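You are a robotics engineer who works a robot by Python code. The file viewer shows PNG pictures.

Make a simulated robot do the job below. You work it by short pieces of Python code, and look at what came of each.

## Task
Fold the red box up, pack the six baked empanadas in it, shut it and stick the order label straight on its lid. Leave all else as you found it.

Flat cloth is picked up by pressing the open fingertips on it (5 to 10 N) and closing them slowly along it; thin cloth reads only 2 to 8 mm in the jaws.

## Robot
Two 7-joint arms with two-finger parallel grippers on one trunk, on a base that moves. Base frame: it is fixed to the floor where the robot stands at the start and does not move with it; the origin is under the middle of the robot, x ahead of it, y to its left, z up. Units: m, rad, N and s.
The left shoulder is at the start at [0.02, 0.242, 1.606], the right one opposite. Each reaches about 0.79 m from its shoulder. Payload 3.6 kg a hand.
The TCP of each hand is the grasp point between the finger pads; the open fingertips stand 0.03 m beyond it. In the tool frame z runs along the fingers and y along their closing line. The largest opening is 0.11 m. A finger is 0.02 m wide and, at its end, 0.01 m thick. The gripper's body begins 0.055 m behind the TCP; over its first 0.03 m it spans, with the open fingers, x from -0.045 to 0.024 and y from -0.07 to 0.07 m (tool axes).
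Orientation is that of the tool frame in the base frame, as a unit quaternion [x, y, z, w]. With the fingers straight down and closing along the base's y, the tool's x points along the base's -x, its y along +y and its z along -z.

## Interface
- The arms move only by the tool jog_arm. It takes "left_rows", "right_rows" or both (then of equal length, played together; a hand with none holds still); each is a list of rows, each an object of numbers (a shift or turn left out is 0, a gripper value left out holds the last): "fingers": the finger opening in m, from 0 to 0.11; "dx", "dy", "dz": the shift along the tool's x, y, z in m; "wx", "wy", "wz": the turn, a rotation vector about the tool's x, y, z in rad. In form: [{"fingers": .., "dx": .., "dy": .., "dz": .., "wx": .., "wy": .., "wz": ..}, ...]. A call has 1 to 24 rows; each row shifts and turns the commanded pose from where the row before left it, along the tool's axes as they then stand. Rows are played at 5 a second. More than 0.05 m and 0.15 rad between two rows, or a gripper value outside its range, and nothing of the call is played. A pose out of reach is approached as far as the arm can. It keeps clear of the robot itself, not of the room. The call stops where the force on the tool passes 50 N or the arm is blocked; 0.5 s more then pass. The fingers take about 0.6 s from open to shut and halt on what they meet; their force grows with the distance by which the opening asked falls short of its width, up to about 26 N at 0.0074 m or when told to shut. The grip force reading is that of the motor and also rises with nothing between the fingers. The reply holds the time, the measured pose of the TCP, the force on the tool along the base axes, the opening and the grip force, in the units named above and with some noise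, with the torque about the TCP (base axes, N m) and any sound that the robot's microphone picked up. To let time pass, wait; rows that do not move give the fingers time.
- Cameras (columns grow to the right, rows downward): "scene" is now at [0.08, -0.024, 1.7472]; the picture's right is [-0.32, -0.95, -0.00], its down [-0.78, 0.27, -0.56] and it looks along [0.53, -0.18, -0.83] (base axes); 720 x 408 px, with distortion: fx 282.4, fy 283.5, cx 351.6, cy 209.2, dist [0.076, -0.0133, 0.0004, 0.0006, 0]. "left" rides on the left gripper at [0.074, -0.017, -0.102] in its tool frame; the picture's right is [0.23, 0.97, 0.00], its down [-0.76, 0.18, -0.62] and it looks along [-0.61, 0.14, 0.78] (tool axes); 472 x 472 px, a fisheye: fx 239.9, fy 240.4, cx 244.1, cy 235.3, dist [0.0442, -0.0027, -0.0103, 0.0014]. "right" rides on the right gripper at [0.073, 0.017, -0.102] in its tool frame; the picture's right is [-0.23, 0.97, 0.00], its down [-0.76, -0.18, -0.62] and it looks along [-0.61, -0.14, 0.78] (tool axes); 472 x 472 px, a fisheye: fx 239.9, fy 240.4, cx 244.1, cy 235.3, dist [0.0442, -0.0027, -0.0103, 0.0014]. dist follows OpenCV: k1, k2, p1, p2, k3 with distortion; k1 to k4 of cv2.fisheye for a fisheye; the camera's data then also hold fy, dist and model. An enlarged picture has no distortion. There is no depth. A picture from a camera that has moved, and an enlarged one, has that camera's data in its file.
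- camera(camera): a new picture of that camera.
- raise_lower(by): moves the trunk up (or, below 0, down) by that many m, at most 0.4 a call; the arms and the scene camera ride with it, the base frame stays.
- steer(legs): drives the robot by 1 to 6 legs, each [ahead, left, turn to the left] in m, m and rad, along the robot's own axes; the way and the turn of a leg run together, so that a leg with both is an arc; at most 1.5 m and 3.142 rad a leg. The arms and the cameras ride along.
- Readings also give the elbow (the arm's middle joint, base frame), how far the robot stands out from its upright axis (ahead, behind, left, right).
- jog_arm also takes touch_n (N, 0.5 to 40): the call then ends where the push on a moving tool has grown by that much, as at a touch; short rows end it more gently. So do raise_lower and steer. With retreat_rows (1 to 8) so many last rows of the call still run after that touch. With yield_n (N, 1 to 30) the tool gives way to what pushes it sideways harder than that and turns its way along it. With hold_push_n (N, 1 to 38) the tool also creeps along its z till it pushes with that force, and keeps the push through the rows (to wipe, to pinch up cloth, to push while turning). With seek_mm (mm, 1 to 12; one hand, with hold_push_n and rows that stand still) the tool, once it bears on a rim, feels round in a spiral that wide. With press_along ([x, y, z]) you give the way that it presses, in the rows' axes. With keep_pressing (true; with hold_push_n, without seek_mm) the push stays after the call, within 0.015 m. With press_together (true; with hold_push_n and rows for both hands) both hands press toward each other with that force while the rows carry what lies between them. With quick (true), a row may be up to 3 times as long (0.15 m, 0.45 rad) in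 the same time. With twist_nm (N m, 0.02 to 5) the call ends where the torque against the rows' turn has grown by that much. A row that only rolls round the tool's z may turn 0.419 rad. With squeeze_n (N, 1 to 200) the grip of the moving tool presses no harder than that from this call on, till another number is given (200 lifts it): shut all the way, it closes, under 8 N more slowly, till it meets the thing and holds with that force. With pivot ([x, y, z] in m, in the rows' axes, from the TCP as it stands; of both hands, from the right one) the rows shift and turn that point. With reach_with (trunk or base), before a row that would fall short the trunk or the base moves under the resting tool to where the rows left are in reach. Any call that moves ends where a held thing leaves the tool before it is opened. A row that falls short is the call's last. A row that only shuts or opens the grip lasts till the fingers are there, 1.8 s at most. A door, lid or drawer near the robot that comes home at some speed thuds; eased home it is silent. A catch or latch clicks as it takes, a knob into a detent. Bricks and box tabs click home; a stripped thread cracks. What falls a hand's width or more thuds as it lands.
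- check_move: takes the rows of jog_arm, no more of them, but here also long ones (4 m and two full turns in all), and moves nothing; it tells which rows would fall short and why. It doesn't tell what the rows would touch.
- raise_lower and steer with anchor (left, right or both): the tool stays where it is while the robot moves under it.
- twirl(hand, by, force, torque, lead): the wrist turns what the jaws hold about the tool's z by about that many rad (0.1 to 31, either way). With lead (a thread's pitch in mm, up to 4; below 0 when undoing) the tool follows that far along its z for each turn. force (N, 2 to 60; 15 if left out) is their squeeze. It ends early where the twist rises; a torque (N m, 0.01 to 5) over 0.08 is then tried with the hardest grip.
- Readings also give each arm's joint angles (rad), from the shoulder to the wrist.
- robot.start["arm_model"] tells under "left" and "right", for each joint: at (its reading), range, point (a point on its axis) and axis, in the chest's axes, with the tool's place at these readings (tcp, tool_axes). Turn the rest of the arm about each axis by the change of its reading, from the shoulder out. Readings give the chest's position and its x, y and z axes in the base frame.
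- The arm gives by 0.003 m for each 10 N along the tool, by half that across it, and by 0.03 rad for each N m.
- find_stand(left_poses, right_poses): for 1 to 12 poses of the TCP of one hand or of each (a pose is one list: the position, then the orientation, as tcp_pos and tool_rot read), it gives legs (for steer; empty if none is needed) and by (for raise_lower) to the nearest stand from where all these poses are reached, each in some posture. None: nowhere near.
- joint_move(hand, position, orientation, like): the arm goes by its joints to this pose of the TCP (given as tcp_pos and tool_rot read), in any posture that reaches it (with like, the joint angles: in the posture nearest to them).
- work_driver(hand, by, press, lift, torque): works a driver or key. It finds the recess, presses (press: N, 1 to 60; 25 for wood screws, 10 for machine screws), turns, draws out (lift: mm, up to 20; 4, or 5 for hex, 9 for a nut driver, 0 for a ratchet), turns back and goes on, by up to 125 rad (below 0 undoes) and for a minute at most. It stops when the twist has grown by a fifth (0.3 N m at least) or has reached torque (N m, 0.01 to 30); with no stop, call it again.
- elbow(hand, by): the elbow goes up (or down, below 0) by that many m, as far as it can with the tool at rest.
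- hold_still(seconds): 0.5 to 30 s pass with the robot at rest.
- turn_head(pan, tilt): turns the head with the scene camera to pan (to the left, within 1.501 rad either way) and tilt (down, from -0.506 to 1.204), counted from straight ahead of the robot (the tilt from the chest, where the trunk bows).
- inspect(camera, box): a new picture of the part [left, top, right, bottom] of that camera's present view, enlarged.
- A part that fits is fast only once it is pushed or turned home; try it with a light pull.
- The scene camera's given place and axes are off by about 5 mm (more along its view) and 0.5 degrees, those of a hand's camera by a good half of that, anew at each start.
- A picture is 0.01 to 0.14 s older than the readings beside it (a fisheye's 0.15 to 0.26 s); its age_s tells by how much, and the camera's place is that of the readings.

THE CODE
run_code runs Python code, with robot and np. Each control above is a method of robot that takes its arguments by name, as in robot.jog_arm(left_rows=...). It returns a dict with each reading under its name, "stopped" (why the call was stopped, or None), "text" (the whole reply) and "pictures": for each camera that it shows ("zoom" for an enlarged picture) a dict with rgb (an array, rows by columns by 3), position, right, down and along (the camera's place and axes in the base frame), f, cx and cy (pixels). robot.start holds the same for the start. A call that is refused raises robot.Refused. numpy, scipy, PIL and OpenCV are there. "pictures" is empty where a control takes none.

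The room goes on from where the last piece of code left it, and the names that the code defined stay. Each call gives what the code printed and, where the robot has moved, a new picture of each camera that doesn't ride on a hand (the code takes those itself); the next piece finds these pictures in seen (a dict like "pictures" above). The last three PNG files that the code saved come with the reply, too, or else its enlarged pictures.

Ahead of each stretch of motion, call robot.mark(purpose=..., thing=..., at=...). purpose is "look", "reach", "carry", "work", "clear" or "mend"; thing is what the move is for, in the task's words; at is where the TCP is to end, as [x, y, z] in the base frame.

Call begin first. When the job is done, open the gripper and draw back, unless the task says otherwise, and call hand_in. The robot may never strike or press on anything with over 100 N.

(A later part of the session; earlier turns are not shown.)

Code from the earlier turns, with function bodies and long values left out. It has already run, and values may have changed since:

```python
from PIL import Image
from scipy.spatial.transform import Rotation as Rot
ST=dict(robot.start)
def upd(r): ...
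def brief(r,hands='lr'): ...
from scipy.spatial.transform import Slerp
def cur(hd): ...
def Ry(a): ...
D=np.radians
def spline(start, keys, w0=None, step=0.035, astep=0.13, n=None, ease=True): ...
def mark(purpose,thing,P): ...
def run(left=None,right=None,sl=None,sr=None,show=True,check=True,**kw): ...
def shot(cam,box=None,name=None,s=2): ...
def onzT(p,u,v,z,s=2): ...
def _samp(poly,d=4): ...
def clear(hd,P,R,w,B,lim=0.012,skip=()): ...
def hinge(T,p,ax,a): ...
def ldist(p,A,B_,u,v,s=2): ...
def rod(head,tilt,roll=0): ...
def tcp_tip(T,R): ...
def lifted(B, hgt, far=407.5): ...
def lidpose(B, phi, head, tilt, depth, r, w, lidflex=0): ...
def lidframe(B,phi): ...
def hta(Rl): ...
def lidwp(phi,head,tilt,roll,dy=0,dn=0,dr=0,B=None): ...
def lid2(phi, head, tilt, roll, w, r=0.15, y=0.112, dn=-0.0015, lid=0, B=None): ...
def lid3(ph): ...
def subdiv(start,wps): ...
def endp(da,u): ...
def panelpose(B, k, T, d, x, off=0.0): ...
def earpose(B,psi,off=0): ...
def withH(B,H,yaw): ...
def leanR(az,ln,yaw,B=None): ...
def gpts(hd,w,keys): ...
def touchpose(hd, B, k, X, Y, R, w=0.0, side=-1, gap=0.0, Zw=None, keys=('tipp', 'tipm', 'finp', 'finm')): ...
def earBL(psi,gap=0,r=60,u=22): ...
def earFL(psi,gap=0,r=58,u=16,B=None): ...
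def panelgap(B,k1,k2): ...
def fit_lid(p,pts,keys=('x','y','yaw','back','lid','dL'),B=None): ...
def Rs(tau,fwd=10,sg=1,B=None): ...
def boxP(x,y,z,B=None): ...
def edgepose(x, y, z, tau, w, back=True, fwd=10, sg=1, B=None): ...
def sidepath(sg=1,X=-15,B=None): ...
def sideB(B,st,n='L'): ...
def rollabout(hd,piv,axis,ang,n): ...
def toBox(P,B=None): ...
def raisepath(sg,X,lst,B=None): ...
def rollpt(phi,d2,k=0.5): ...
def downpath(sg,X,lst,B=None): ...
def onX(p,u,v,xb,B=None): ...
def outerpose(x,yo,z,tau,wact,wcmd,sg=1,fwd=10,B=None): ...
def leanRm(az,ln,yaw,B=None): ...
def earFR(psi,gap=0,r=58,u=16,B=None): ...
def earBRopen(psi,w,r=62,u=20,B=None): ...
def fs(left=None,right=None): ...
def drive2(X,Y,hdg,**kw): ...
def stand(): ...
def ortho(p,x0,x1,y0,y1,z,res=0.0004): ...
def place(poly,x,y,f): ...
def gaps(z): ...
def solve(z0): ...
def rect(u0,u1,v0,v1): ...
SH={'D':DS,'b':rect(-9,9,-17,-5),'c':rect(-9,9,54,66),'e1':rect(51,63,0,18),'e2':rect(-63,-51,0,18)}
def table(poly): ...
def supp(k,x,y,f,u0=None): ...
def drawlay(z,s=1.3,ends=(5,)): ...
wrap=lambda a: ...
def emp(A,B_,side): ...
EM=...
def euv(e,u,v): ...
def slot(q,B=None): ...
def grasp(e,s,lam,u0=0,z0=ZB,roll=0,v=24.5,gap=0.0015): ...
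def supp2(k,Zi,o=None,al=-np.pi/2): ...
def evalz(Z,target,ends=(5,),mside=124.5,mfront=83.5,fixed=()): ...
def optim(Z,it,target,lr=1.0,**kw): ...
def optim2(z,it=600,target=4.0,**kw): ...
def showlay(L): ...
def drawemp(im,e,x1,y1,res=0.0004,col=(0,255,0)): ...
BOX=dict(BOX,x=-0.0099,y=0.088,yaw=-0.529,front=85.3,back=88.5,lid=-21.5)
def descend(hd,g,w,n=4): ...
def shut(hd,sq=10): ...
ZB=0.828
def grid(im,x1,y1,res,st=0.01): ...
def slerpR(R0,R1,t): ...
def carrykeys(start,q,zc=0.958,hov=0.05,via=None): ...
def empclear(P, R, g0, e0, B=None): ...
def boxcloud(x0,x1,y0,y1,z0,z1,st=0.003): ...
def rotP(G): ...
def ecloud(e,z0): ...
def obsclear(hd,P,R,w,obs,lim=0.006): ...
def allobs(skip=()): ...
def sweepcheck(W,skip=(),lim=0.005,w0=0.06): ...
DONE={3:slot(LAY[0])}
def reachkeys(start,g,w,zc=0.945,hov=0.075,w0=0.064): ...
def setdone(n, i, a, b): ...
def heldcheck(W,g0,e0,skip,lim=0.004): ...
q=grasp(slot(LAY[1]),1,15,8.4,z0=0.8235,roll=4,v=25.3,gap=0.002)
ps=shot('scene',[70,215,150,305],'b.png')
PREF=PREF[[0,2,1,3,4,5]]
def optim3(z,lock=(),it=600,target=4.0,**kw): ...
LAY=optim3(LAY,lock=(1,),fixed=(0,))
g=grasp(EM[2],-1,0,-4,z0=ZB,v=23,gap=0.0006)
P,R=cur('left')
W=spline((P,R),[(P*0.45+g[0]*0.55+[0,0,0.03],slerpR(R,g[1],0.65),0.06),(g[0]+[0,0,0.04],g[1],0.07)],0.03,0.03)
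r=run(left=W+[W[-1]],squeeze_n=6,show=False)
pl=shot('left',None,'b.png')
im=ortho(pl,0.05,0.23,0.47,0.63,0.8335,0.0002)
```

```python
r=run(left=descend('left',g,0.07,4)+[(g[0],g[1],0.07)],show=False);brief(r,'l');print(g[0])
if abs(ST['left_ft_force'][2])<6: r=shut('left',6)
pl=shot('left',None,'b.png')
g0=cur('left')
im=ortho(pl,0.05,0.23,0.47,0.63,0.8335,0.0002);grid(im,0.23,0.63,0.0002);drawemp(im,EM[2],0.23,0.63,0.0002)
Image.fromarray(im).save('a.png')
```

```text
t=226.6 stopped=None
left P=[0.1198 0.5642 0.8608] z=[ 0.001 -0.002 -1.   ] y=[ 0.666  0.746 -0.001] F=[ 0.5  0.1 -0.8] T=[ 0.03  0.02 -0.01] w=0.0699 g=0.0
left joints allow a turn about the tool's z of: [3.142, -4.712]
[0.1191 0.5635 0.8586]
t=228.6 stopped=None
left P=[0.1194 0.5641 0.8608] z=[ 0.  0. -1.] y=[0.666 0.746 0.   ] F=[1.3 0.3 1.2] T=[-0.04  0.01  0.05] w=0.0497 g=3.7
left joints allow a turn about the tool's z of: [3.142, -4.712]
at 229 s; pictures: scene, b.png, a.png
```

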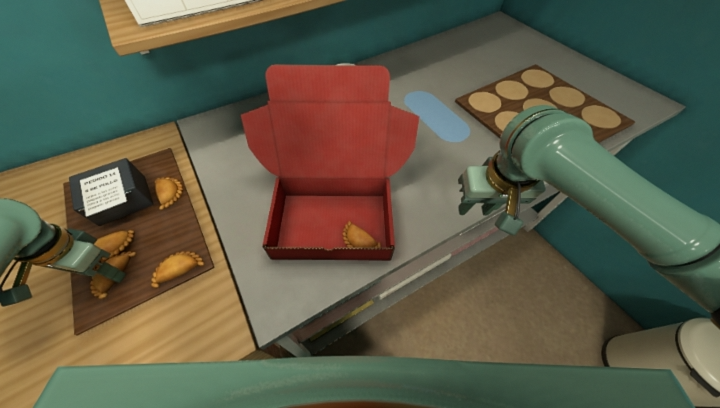

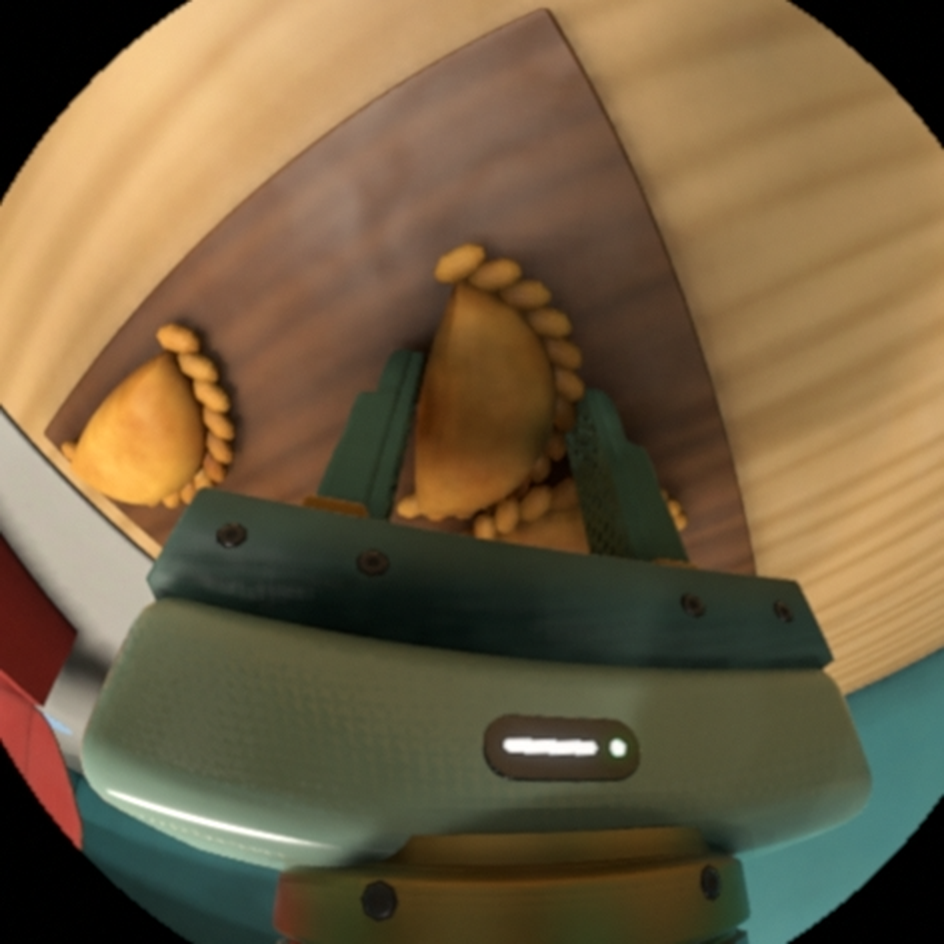

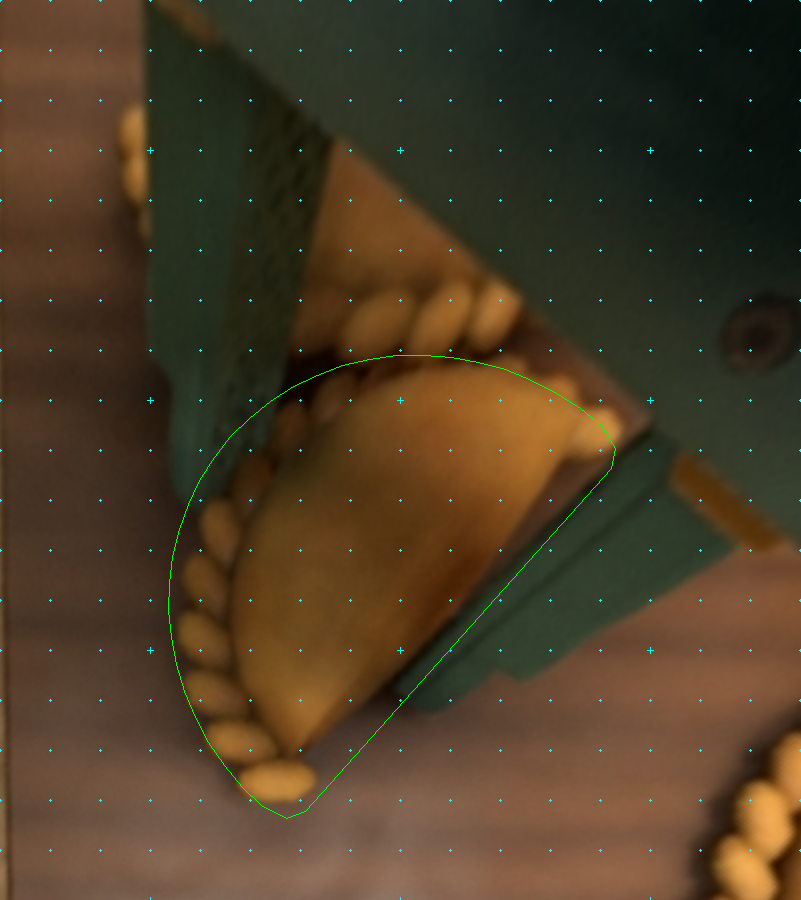

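```python
P,R=g0
vd=np.array([np.cos(D(EM[2]['f'])),np.sin(D(EM[2]['f'])),0])
r=run(left=[(P+[0,0,-0.002],R),(P+[0,0,-0.003],R),(P+[0,0,-0.003],R)],show=False);brief(r,'l')
CM=(P+[0,0,-0.003],R)
g0=cur('left');tipgap=g0[0][2]-0.03-ZB;print('tip gap',tipgap)
q=grasp(slot(LAY[1]),-1,0,-4,z0=0.8235,v=24.5,gap=max(tipgap,0.0005)+0.0005)
e0=dict(M=EM[2]['M'],f=EM[2]['f'])
ks=carrykeys(CM,q,zc=0.952,hov=0.045)
ks=[(P-vd*0.012+[0,0,0.003],R),(P-vd*0.024+[0,0,0.025],R),(P-vd*0.035+[0,-0.012,0.058],slerpR(R,q[1],0.06))]+ks[1:]
W=spline(CM,ks,None,0.033)
W=[((CM[0]+W[0][0])/2,R)]+W
full=W+[(q[0]-q[1][:,2]*d,q[1]) for d in (0.02,0)]
sweepcheck(full,skip=(2,),w0=0.05,lim=0.003);heldcheck(full[3:],g0,e0,(2,),0.006);print(len(W))
mark('carry','empanada 2',q[0])
r=run(left=W+[W[-1]],sl=CM,show=False);brief(r,'l');CM=W[-1][:2];print(W[-1][0])
pl=shot('left',None,'a.png')
```

```text
t=229.3 stopped=None
left P=[0.1193 0.565  0.8589] z=[ 0.  0. -1.] y=[0.666 0.746 0.   ] F=[-1.2  0.4  4.7] T=[-0.02  0.02  0.02] w=0.0478 g=3.7
left joints allow a turn about the tool's z of: [3.142, -4.712]
tip gap 0.0009000000000000119
20
t=233.8 stopped=None
left P=[-0.0394  0.1237  0.8979] z=[ 0.002  0.004 -1.   ] y=[0.05  0.999 0.004] F=[-0.5 -0.2 -0.9] T=[ 0.01 -0.01 -0.01] w=0.0461 g=4.0
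left joints allow a turn about the tool's z of: [5.236, -1.047]
[-0.0388  0.1234  0.8999]
at 234 s; pictures: scene, a.png
```

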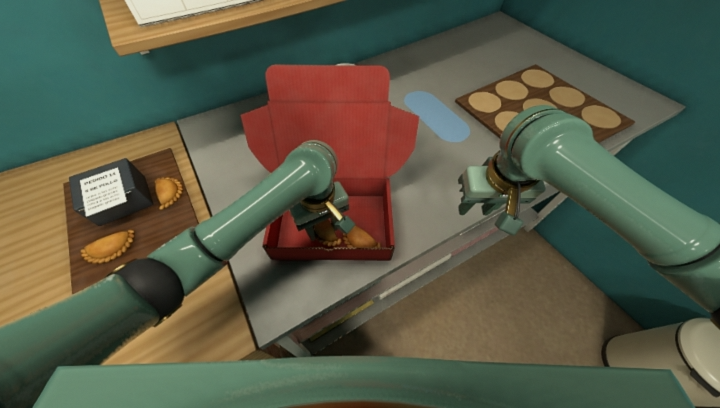

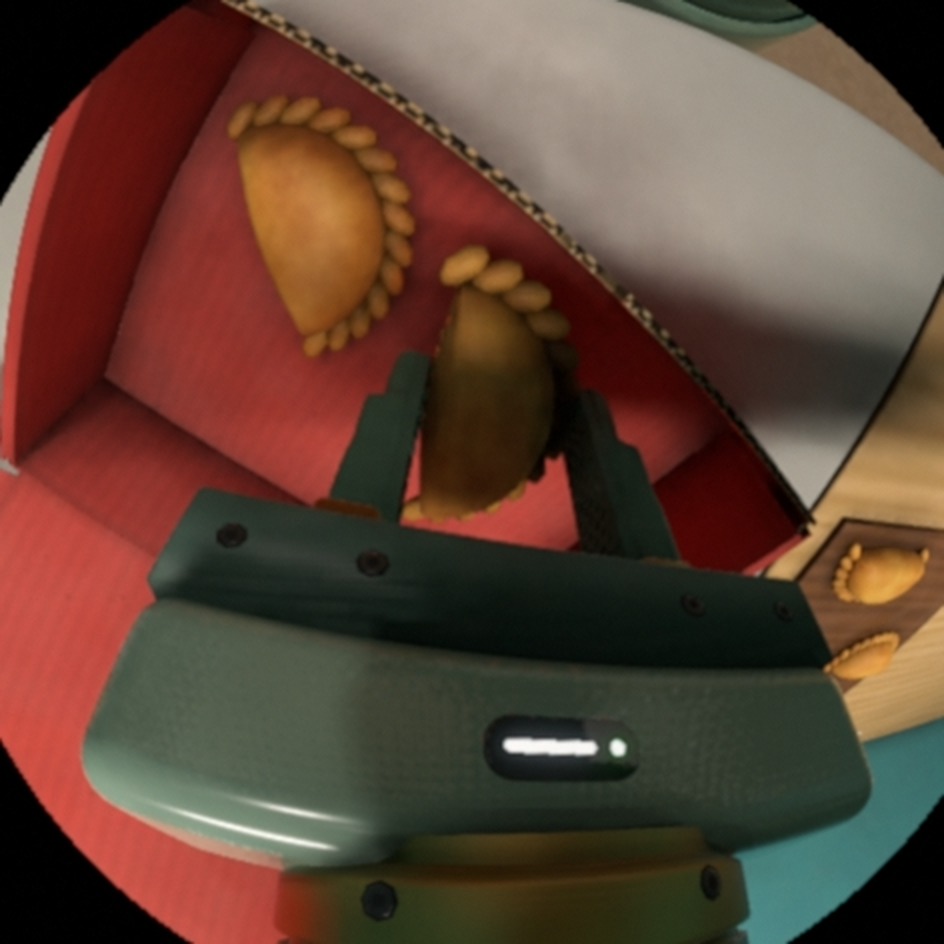

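```python
def desc2(st,g,w,us=(0.36,0.7,0.92,1,1)):
    P,R=st;sl=Slerp([0,1],Rot.from_matrix(np.array([R,g[1]])));out=[]
    for u in us:
        Pq=P+(g[0]-P)*u;k=min(1,u*1.8);lat=(g[0]-P)-g[1][:,2]*((g[0]-P)@g[1][:,2])
        out.append((Pq+lat*(k-u),sl(k).as_matrix(),w))
    return out
W=desc2(CM,q,None,(0.36,0.7,0.92,1))
r=run(left=W,sl=CM,show=False);brief(r,'l');CM=q;print(q[0])
mark('clear','empanada 2',q[0]+[0,0,0.05])
r=run(left=[(q[0],q[1],0.063)],sl=CM,show=False);brief(r,'l')
pl=shot('left',None,'a.png')
ps=shot('scene',[70,200,190,290],'b.png')
im=ortho(ps,0.13,0.27,0.47,0.63,0.8335,0.0002);grid(im,0.27,0.63,0.0002);drawemp(im,EM[4],0.27,0.63,0.0002)
Image.fromarray(im).save('c.png')
```

```text
t=235.0 stopped=None
left P=[-0.0409  0.1233  0.8523] z=[ 0.002  0.002 -1.   ] y=[0.05  0.999 0.002] F=[ 1.2 -0.1  0.8] T=[-0.02  0.01  0.02] w=0.0461 g=3.8
left joints allow a turn about the tool's z of: [5.061, -1.222]
[-0.0388  0.1234  0.8549]
t=235.6 stopped=None
left P=[-0.0408  0.1233  0.8519] z=[ 0.002  0.002 -1.   ] y=[0.05  0.999 0.002] F=[0.1 0.2 0.5] T=[ 0.01  0.01 -0.03] w=0.0629 g=0.2
left joints allow a turn about the tool's z of: [5.061, -1.222]
at 236 s; pictures: scene, a.png, b.png, c.png
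```

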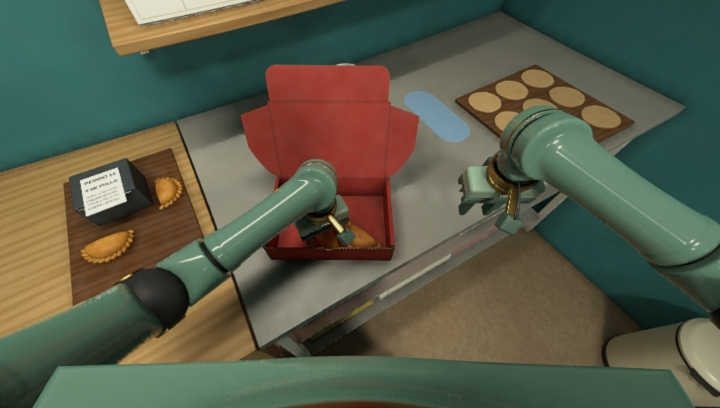

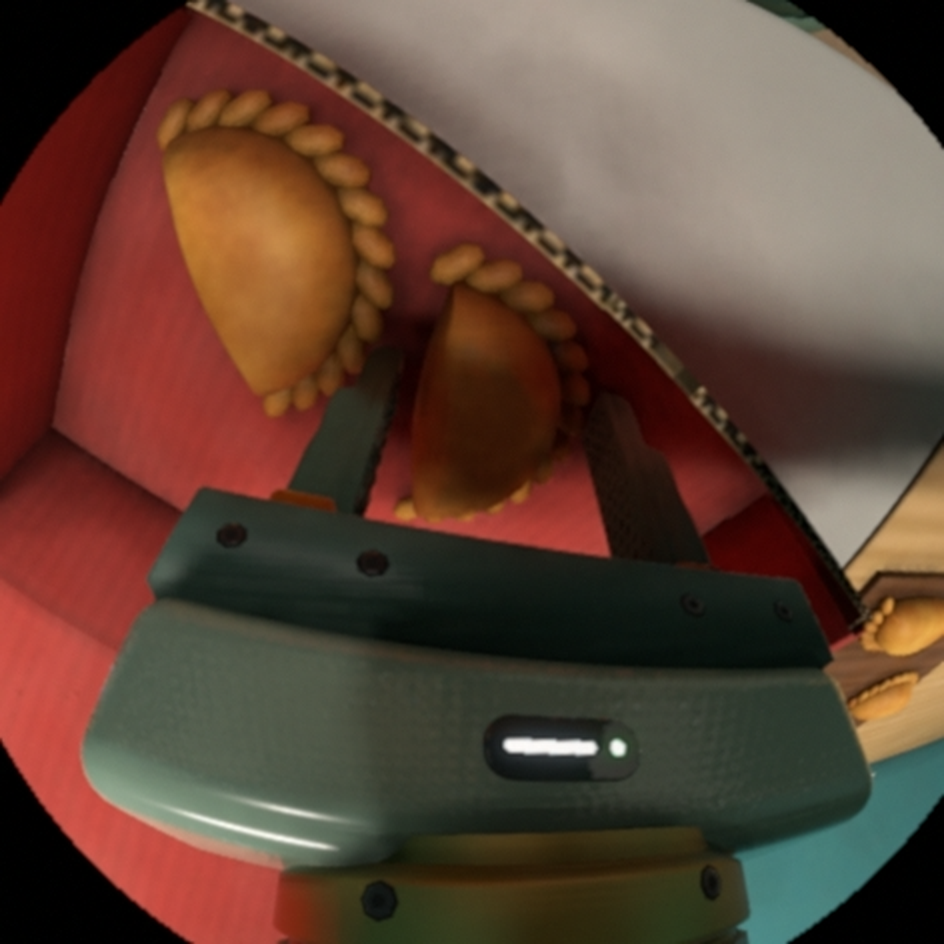

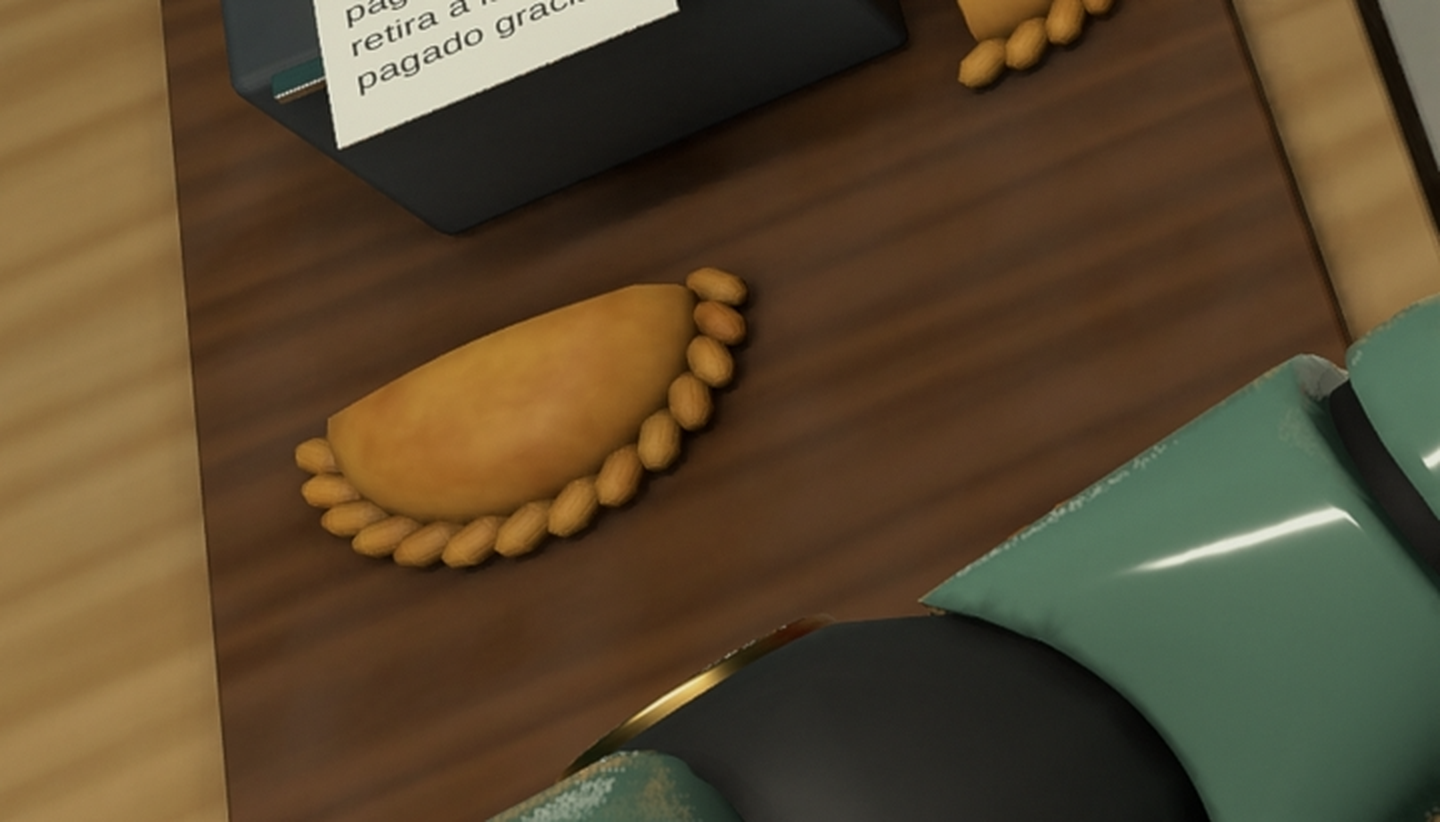

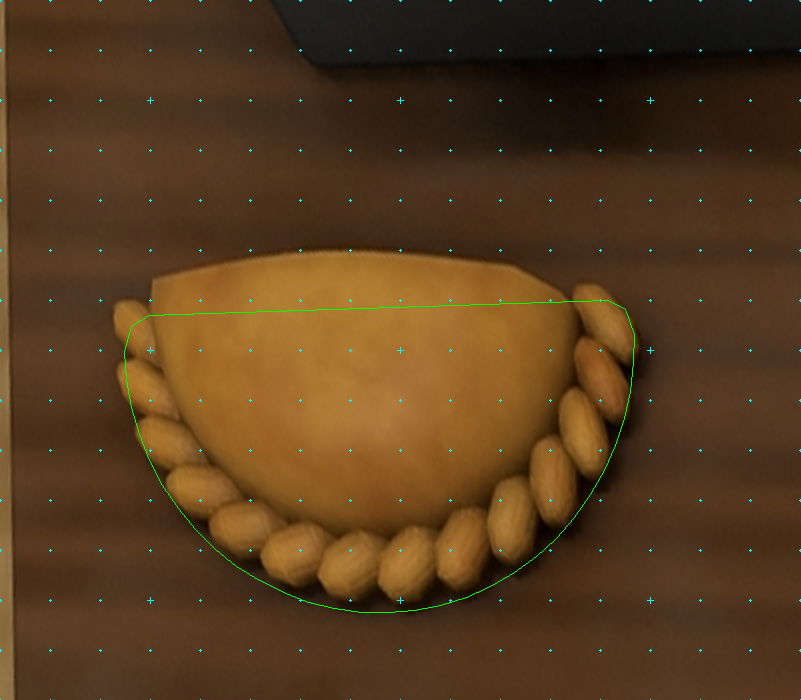

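```python
EM[4]=dict(M=np.array([0.206,0.5555]),f=-179.7)
a=toBox(onzT(pl,458,265,0.8275));b=toBox(onzT(pl,407,509,0.8275));print(a,b,[toBox(np.r_[euv(slot(LAY[1]),u,0),0.829]) for u in (-46.2,46.2)])
DONE[2]=slot(LAY[1])
for lam in (6,9,12,14.3):
    q=grasp(slot(LAY[2]),1,lam,2,z0=0.8235,v=24.5,gap=0.0)
    print(lam,[c for c in clear('left',q[0],q[1],0.062,BOX,0.01,skip=('base',)) if c[2]!='table'])
lam=10
g=grasp(EM[4],1,lam,1,z0=ZB,v=24,gap=-0.0005)
W=spline(CM,reachkeys(CM,g,0.072,hov=0.085,w0=0.063),0.063,0.038)
sweepcheck(W+[(g[0]-g[1][:,2]*d,g[1],0.072) for d in (0.03,0.015,0)],lim=0.004)
mark('reach','empanada 3',g[0])
r=run(left=W,sl=CM,show=False);brief(r,'l');CM=W[-1][:2];print(CM[0])
pl=shot('left',None,'b.png')
p=shot('scene',[255,165,405,270],'c.png')
im=ortho(pl,0.13,0.27,0.47,0.63,0.8335,0.0002);grid(im,0.27,0.63,0.0002);drawemp(im,EM[4],0.27,0.63,0.0002)
Image.fromarray(im).save('a.png')
```

```text
[-70.5 -23.2   5.8] [13.6 19.2  5.8] [array([-68.8, -25.3,   7.3]), array([13. , 17.6,  7.3])]
6 [(-2.5, 'body', 'lid'), (3.8, 'pack', 'lid')]
9 [(-0.5, 'body', 'lid'), (8.4, 'pack', 'lid')]
12 [(2.6, 'body', 'lid')]
14.3 [(5.9, 'body', 'lid')]
t=239.8 stopped=None
left P=[0.1817 0.5712 0.9119] z=[-0.    -0.17  -0.986] y=[ 1.     0.002 -0.   ] F=[ 0.4 -0.   0. ] T=[-0.02 -0.02 -0.03] w=0.0733 g=0.1
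left joints allow a turn about the tool's z of: [2.269, -3.665]
[0.1819 0.5711 0.9129]
at 240 s; pictures: scene, b.png, c.png, a.png
```

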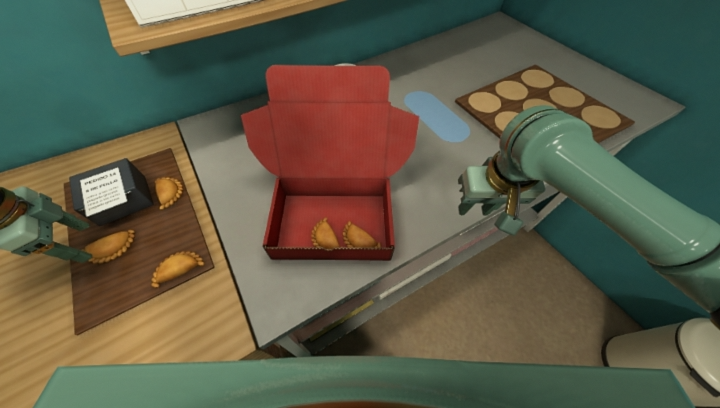

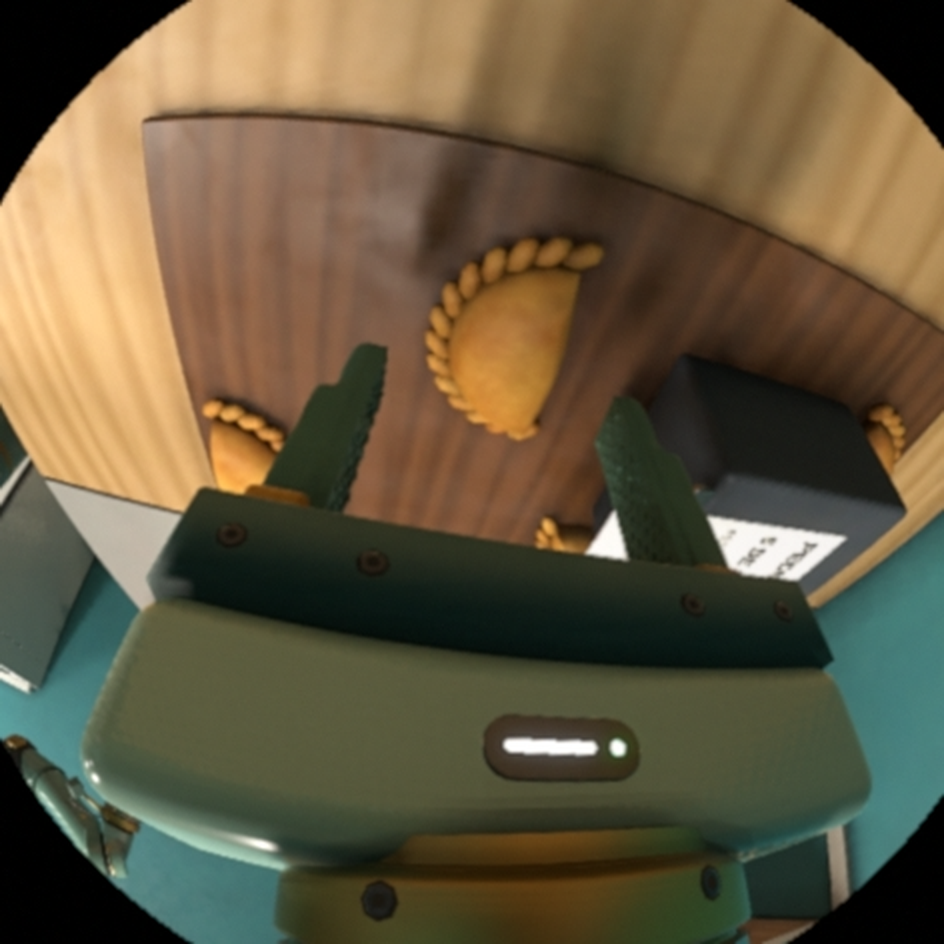

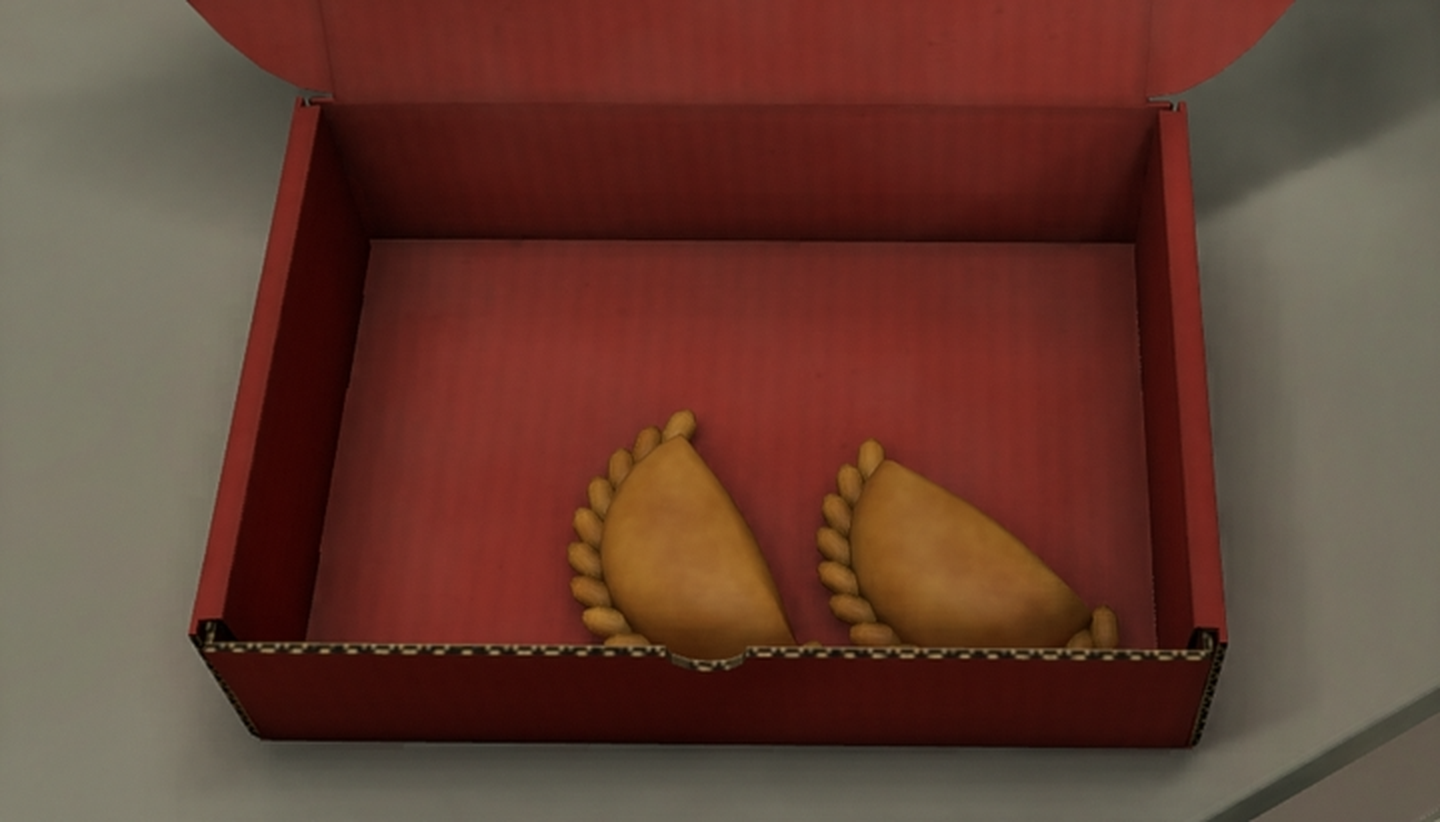

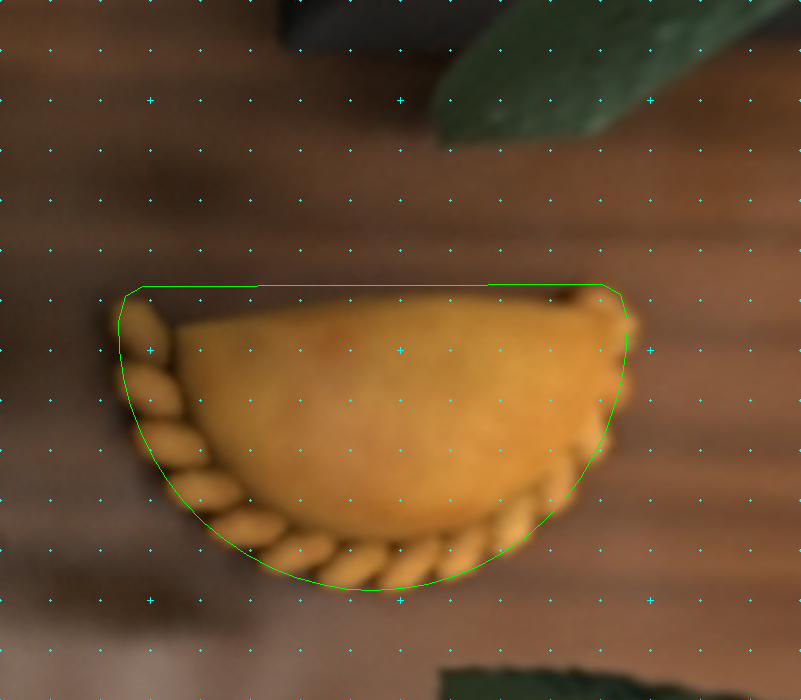

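```python
setdone(2,1,[-70.5,-23.2],toBox(onzT(p,681,427,0.829)))
LAY=optim3(LAY,fixed=(0,1));showlay(LAY)
lam=12
g=grasp(EM[4],1,lam,1,z0=ZB,v=24,gap=-0.001)
r=run(left=desc2(CM,g,0.072),sl=CM,show=False);brief(r,'l');CM=g;print(g[0])
```

```text
planned [-39.3  17.9] 117.6 found [-40.6  19.8] 117.3 chord 92.6
E [42.4] min gap [-0.2]
[[-46.7 -61.4 140.4   0.2   0. ]
 [-40.6  19.8 117.3  -4.    0. ]
 [ 48.4  62.4 -54.8   2.3  14.6]
 [ 35.7 -81.   79.2  -0.3 -14.5]
 [ 45.1 -13.3 -63.1  -1.   15.1]
 [-32.7  93.2 116.2  -0.   -6.8]]
t=241.4 stopped=None
left P=[0.1808 0.5608 0.8598] z=[-0.001 -0.205 -0.979] y=[ 1.     0.002 -0.002] F=[1.3 0.1 5.6] T=[ 0.01 -0.15  0.  ] w=0.0728 g=0.4
left joints allow a turn about the tool's z of: [2.094, -5.061]
[0.182  0.5626 0.8584]
at 241 s; pictures: scene
```

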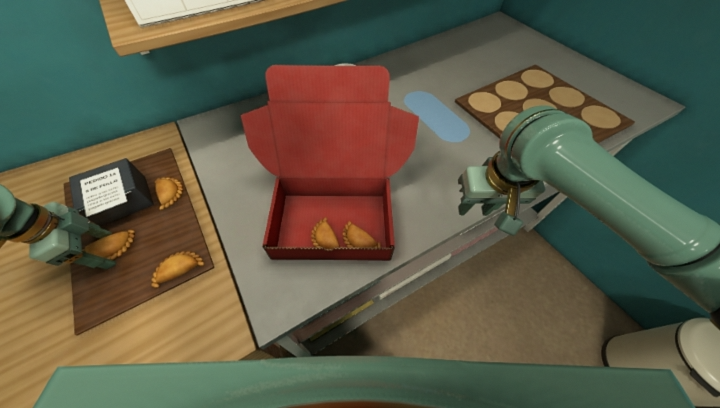

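```python
def shut2(dz=0.0,sq=6):
    global CM
    a=CM[1].T@np.array([0,0,dz]);rows=([dict(dx=float(a[0]),dy=float(a[1]),dz=float(a[2]))] if dz else [])+[{'fingers':0.0}]
    r=upd(robot.jog_arm(left_rows=rows,squeeze_n=sq));CM=(CM[0]+[0,0,dz],CM[1]);brief(r,'l');return r
r=shut2(0.0013)
g0=cur('left');e0=EM[4]
pl=shot('left',None,'b.png')
kn=None
q=grasp(slot(LAY[2]),1,13,0.0,z0=0.8232,v=24.5,gap=0.0008)
ks=carrykeys(CM,q,zc=0.955,hov=0.045,via=(0.075,0.33))
W=spline(CM,ks,None,0.034);W=[((CM[0]*2+W[0][0])/3,CM[1])]+W
full=W+[(q[0]-q[1][:,2]*d,q[1]) for d in (0.02,0)]
sweepcheck(full,skip=(4,),w0=0.05,lim=0.003);heldcheck(full,g0,e0,(4,),0.005);print(len(W))
```

```text
t=245.5 stopped=None
left P=[0.1816 0.5629 0.8594] z=[-0.001 -0.208 -0.978] y=[ 1.     0.003 -0.002] F=[-0.1  0.6  1.9] T=[-0.05 -0.02  0.03] w=0.0483 g=3.5
left joints allow a turn about the tool's z of: [2.094, -5.061]
  near [0.0566 0.1169 0.8555] [(2.2, 'body', 'lid')]
  held near [0.0566 0.1169 0.8555] [(3.6, 'back'), (4.1, 'in2')]
20
at 246 s; pictures: scene, b.png
```

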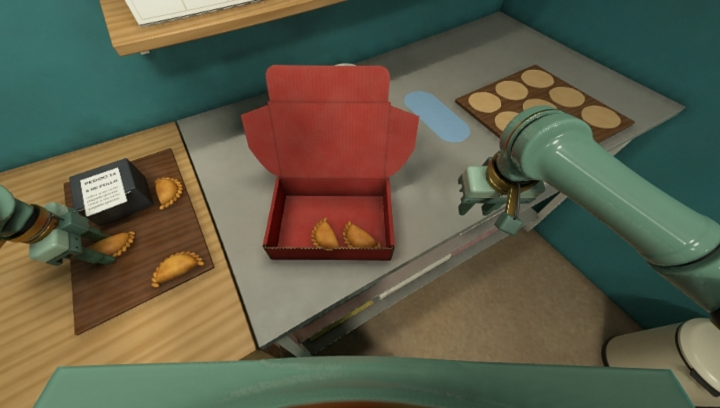

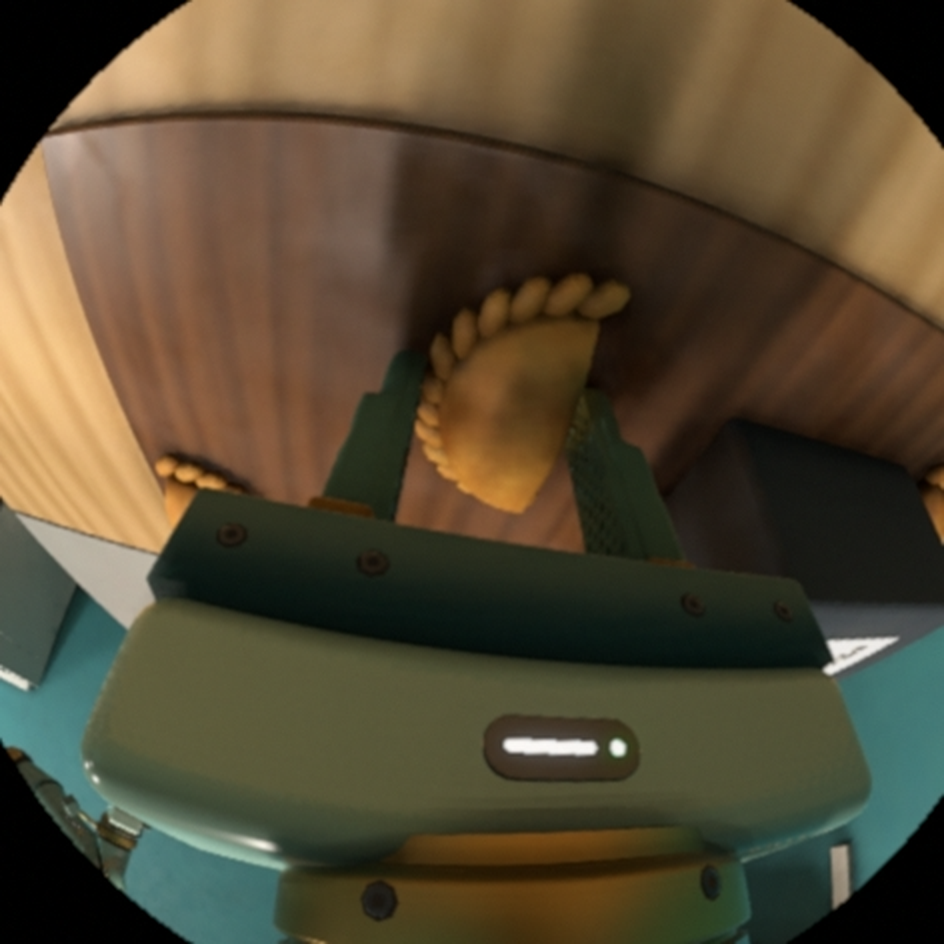

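```python
kn=onzT(pl,606,299,0.8335);T0=g0[0]+0.03*g0[1][:,2];u_in=46.2-(kn[1]-T0[1])*1000;print(kn,T0,u_in)
q=grasp(slot(LAY[2]),1,13,float(np.clip(u_in,-1,3)),z0=0.8232,v=24.5,gap=0.0008)
W=spline(CM,carrykeys(CM,q,zc=0.955,hov=0.045,via=(0.075,0.33)),None,0.034);W=[((CM[0]*2+W[0][0])/3,CM[1])]+W
mark('carry','empanada 3',q[0])
r=run(left=W,sl=CM,show=False);brief(r,'l');CM=W[-1][:2];print(CM[0])
pl=shot('left',None,'b.png')
```

```text
[0.2001 0.6022 0.8335] [0.1816 0.5567 0.8301] 0.6514640112804528
t=250.1 stopped=None
left P=[0.0436 0.1164 0.8979] z=[ 0.22   0.019 -0.975] y=[-0.086  0.996  0.   ] F=[ 0.2 -0.5 -0.9] T=[-0.02  0.02  0.  ] w=0.0459 g=4.0
left joints allow a turn about the tool's z of: [5.236, -1.222]
[0.0459 0.116  0.8993]
at 250 s; pictures: scene, b.png
```

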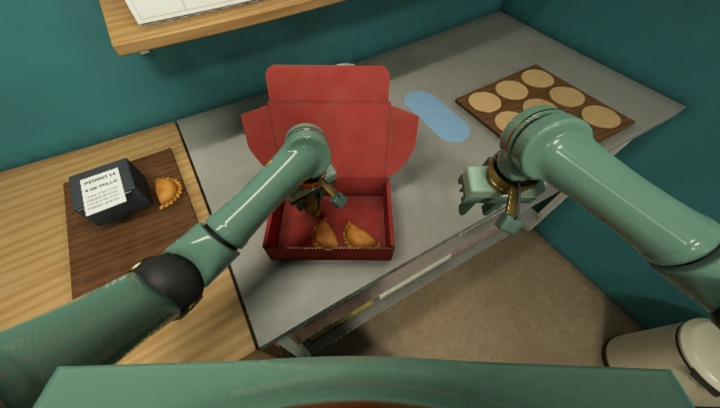

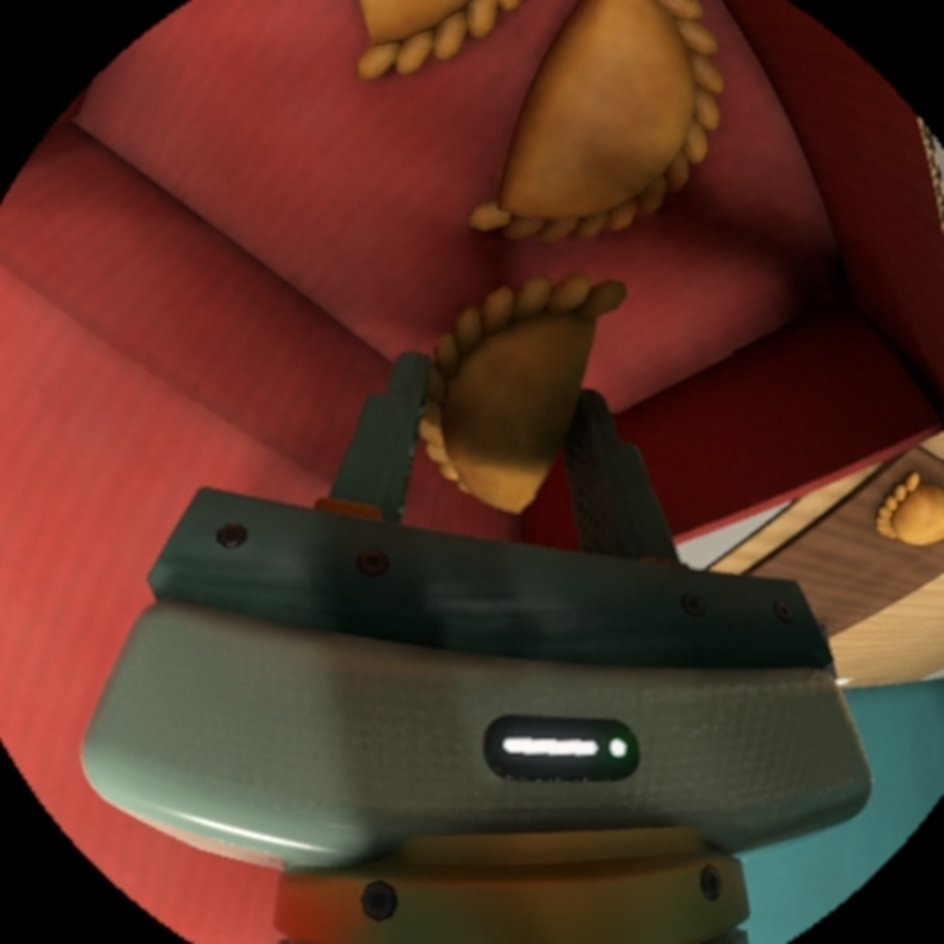

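```python
r=run(left=desc2(CM,q,None,(0.36,0.7,0.92,1)),sl=CM,show=False);brief(r,'l');CM=q;print(q[0])
assert abs(ST['left_ft_force'][2])<8 and not r['stopped']
mark('clear','empanada 3',q[0]+[0,0,0.05])
r=run(left=[(q[0],q[1],0.062)],sl=CM,show=False);brief(r,'l')
DONE[4]=slot(LAY[2])
for lam in (8,10,12,14):
    q=grasp(slot(LAY[3]),-1,lam,0,z0=0.8232,v=24.5,gap=0.0008)
    print(lam,[c for c in clear('left',q[0],q[1],0.06,BOX,0.008,skip=('base',)) if c[2]!='table'])
g=grasp(EM[1],-1,12,0,z0=ZB,v=24,gap=0.0003)
W=spline(CM,reachkeys(CM,g,0.072,hov=0.085,w0=0.062),0.062,0.038)
sweepcheck(W+[(g[0]-g[1][:,2]*d,g[1],0.072) for d in (0.03,0.015,0)],lim=0.002)
mark('reach','empanada 4',g[0])
r=run(left=W,sl=CM,show=False);brief(r,'l');CM=W[-1][:2];print(CM[0])
pl=shot('left',None,'b.png')
p=shot('scene',[255,165,405,270],'c.png')
im=ortho(pl,0.0,0.14,0.36,0.52,0.8335,0.0002);grid(im,0.14,0.52,0.0002);drawemp(im,EM[1],0.14,0.52,0.0002)
Image.fromarray(im).save('a.png')
```

```text
t=251.2 stopped=None
left P=[0.0552 0.1167 0.8552] z=[ 0.22   0.019 -0.975] y=[-0.086  0.996  0.   ] F=[0.1 0.9 2.8] T=[-0.04  0.02 -0.01] w=0.0456 g=4.3
left joints allow a turn about the tool's z of: [5.061, -1.396]
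[0.056  0.1168 0.8555]
t=252.0 stopped=None
left P=[0.0553 0.1165 0.8551] z=[ 0.22   0.019 -0.975] y=[-0.086  0.996  0.   ] F=[ 0.  -0.3  1.3] T=[-0.01  0.03  0.02] w=0.0619 g=0.0
left joints allow a turn about the tool's z of: [5.061, -1.396]
8 [(-2.6, 'carm', 't1R'), (-2.6, 'carm', 't2R'), (1.7, 'carm', 'sR'), (1.8, 'finm', 't2R'), (2.9, 'finm', 't1R'), (5.2, 'finm', 'eBR'), (6.5, 'carm', 'eBR')]
10 [(-2.5, 'carm', 't1R'), (-2.5, 'carm', 't2R'), (1.9, 'finm', 't2R'), (2.2, 'carm', 'sR'), (3.3, 'finm', 't1R'), (5.3, 'finm', 'eBR'), (7.5, 'body', 't1R'), (7.5, 'body', 't2R'), (7.7, 'carm', 'eBR')]
12 [(-2.3, 'carm', 't1R'), (-2.2, 'carm', 't2R'), (2.0, 'finm', 't2R'), (2.7, 'carm', 'sR'), (3.8, 'finm', 't1R'), (5.5, 'finm', 'eBR'), (6.3, 'body', 't1R'), (6.4, 'body', 't2R'), (6.9, 'body', 'sR')]
14 [(-2.2, 'carm', 't1R'), (-2.2, 'carm', 't2R'), (2.4, 'finm', 't2R'), (3.3, 'carm', 'sR'), (4.2, 'finm', 't1R'), (5.1, 'body', 't1R'), (5.1, 'body', 't2R'), (5.6, 'body', 'sR'), (5.8, 'finm', 'eBR')]
t=255.9 stopped=None
left P=[0.0658 0.4551 0.9121] z=[-0.004 -0.207 -0.978] y=[ 1.     0.015 -0.007] F=[-1.2 -1.3  0.2] T=[-0.05 -0.01  0.03] w=0.0708 g=0.0
left joints allow a turn about the tool's z of: [2.618, -3.142]
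[0.0668 0.4554 0.9135]
at 256 s; pictures: scene, b.png, c.png, a.png
```

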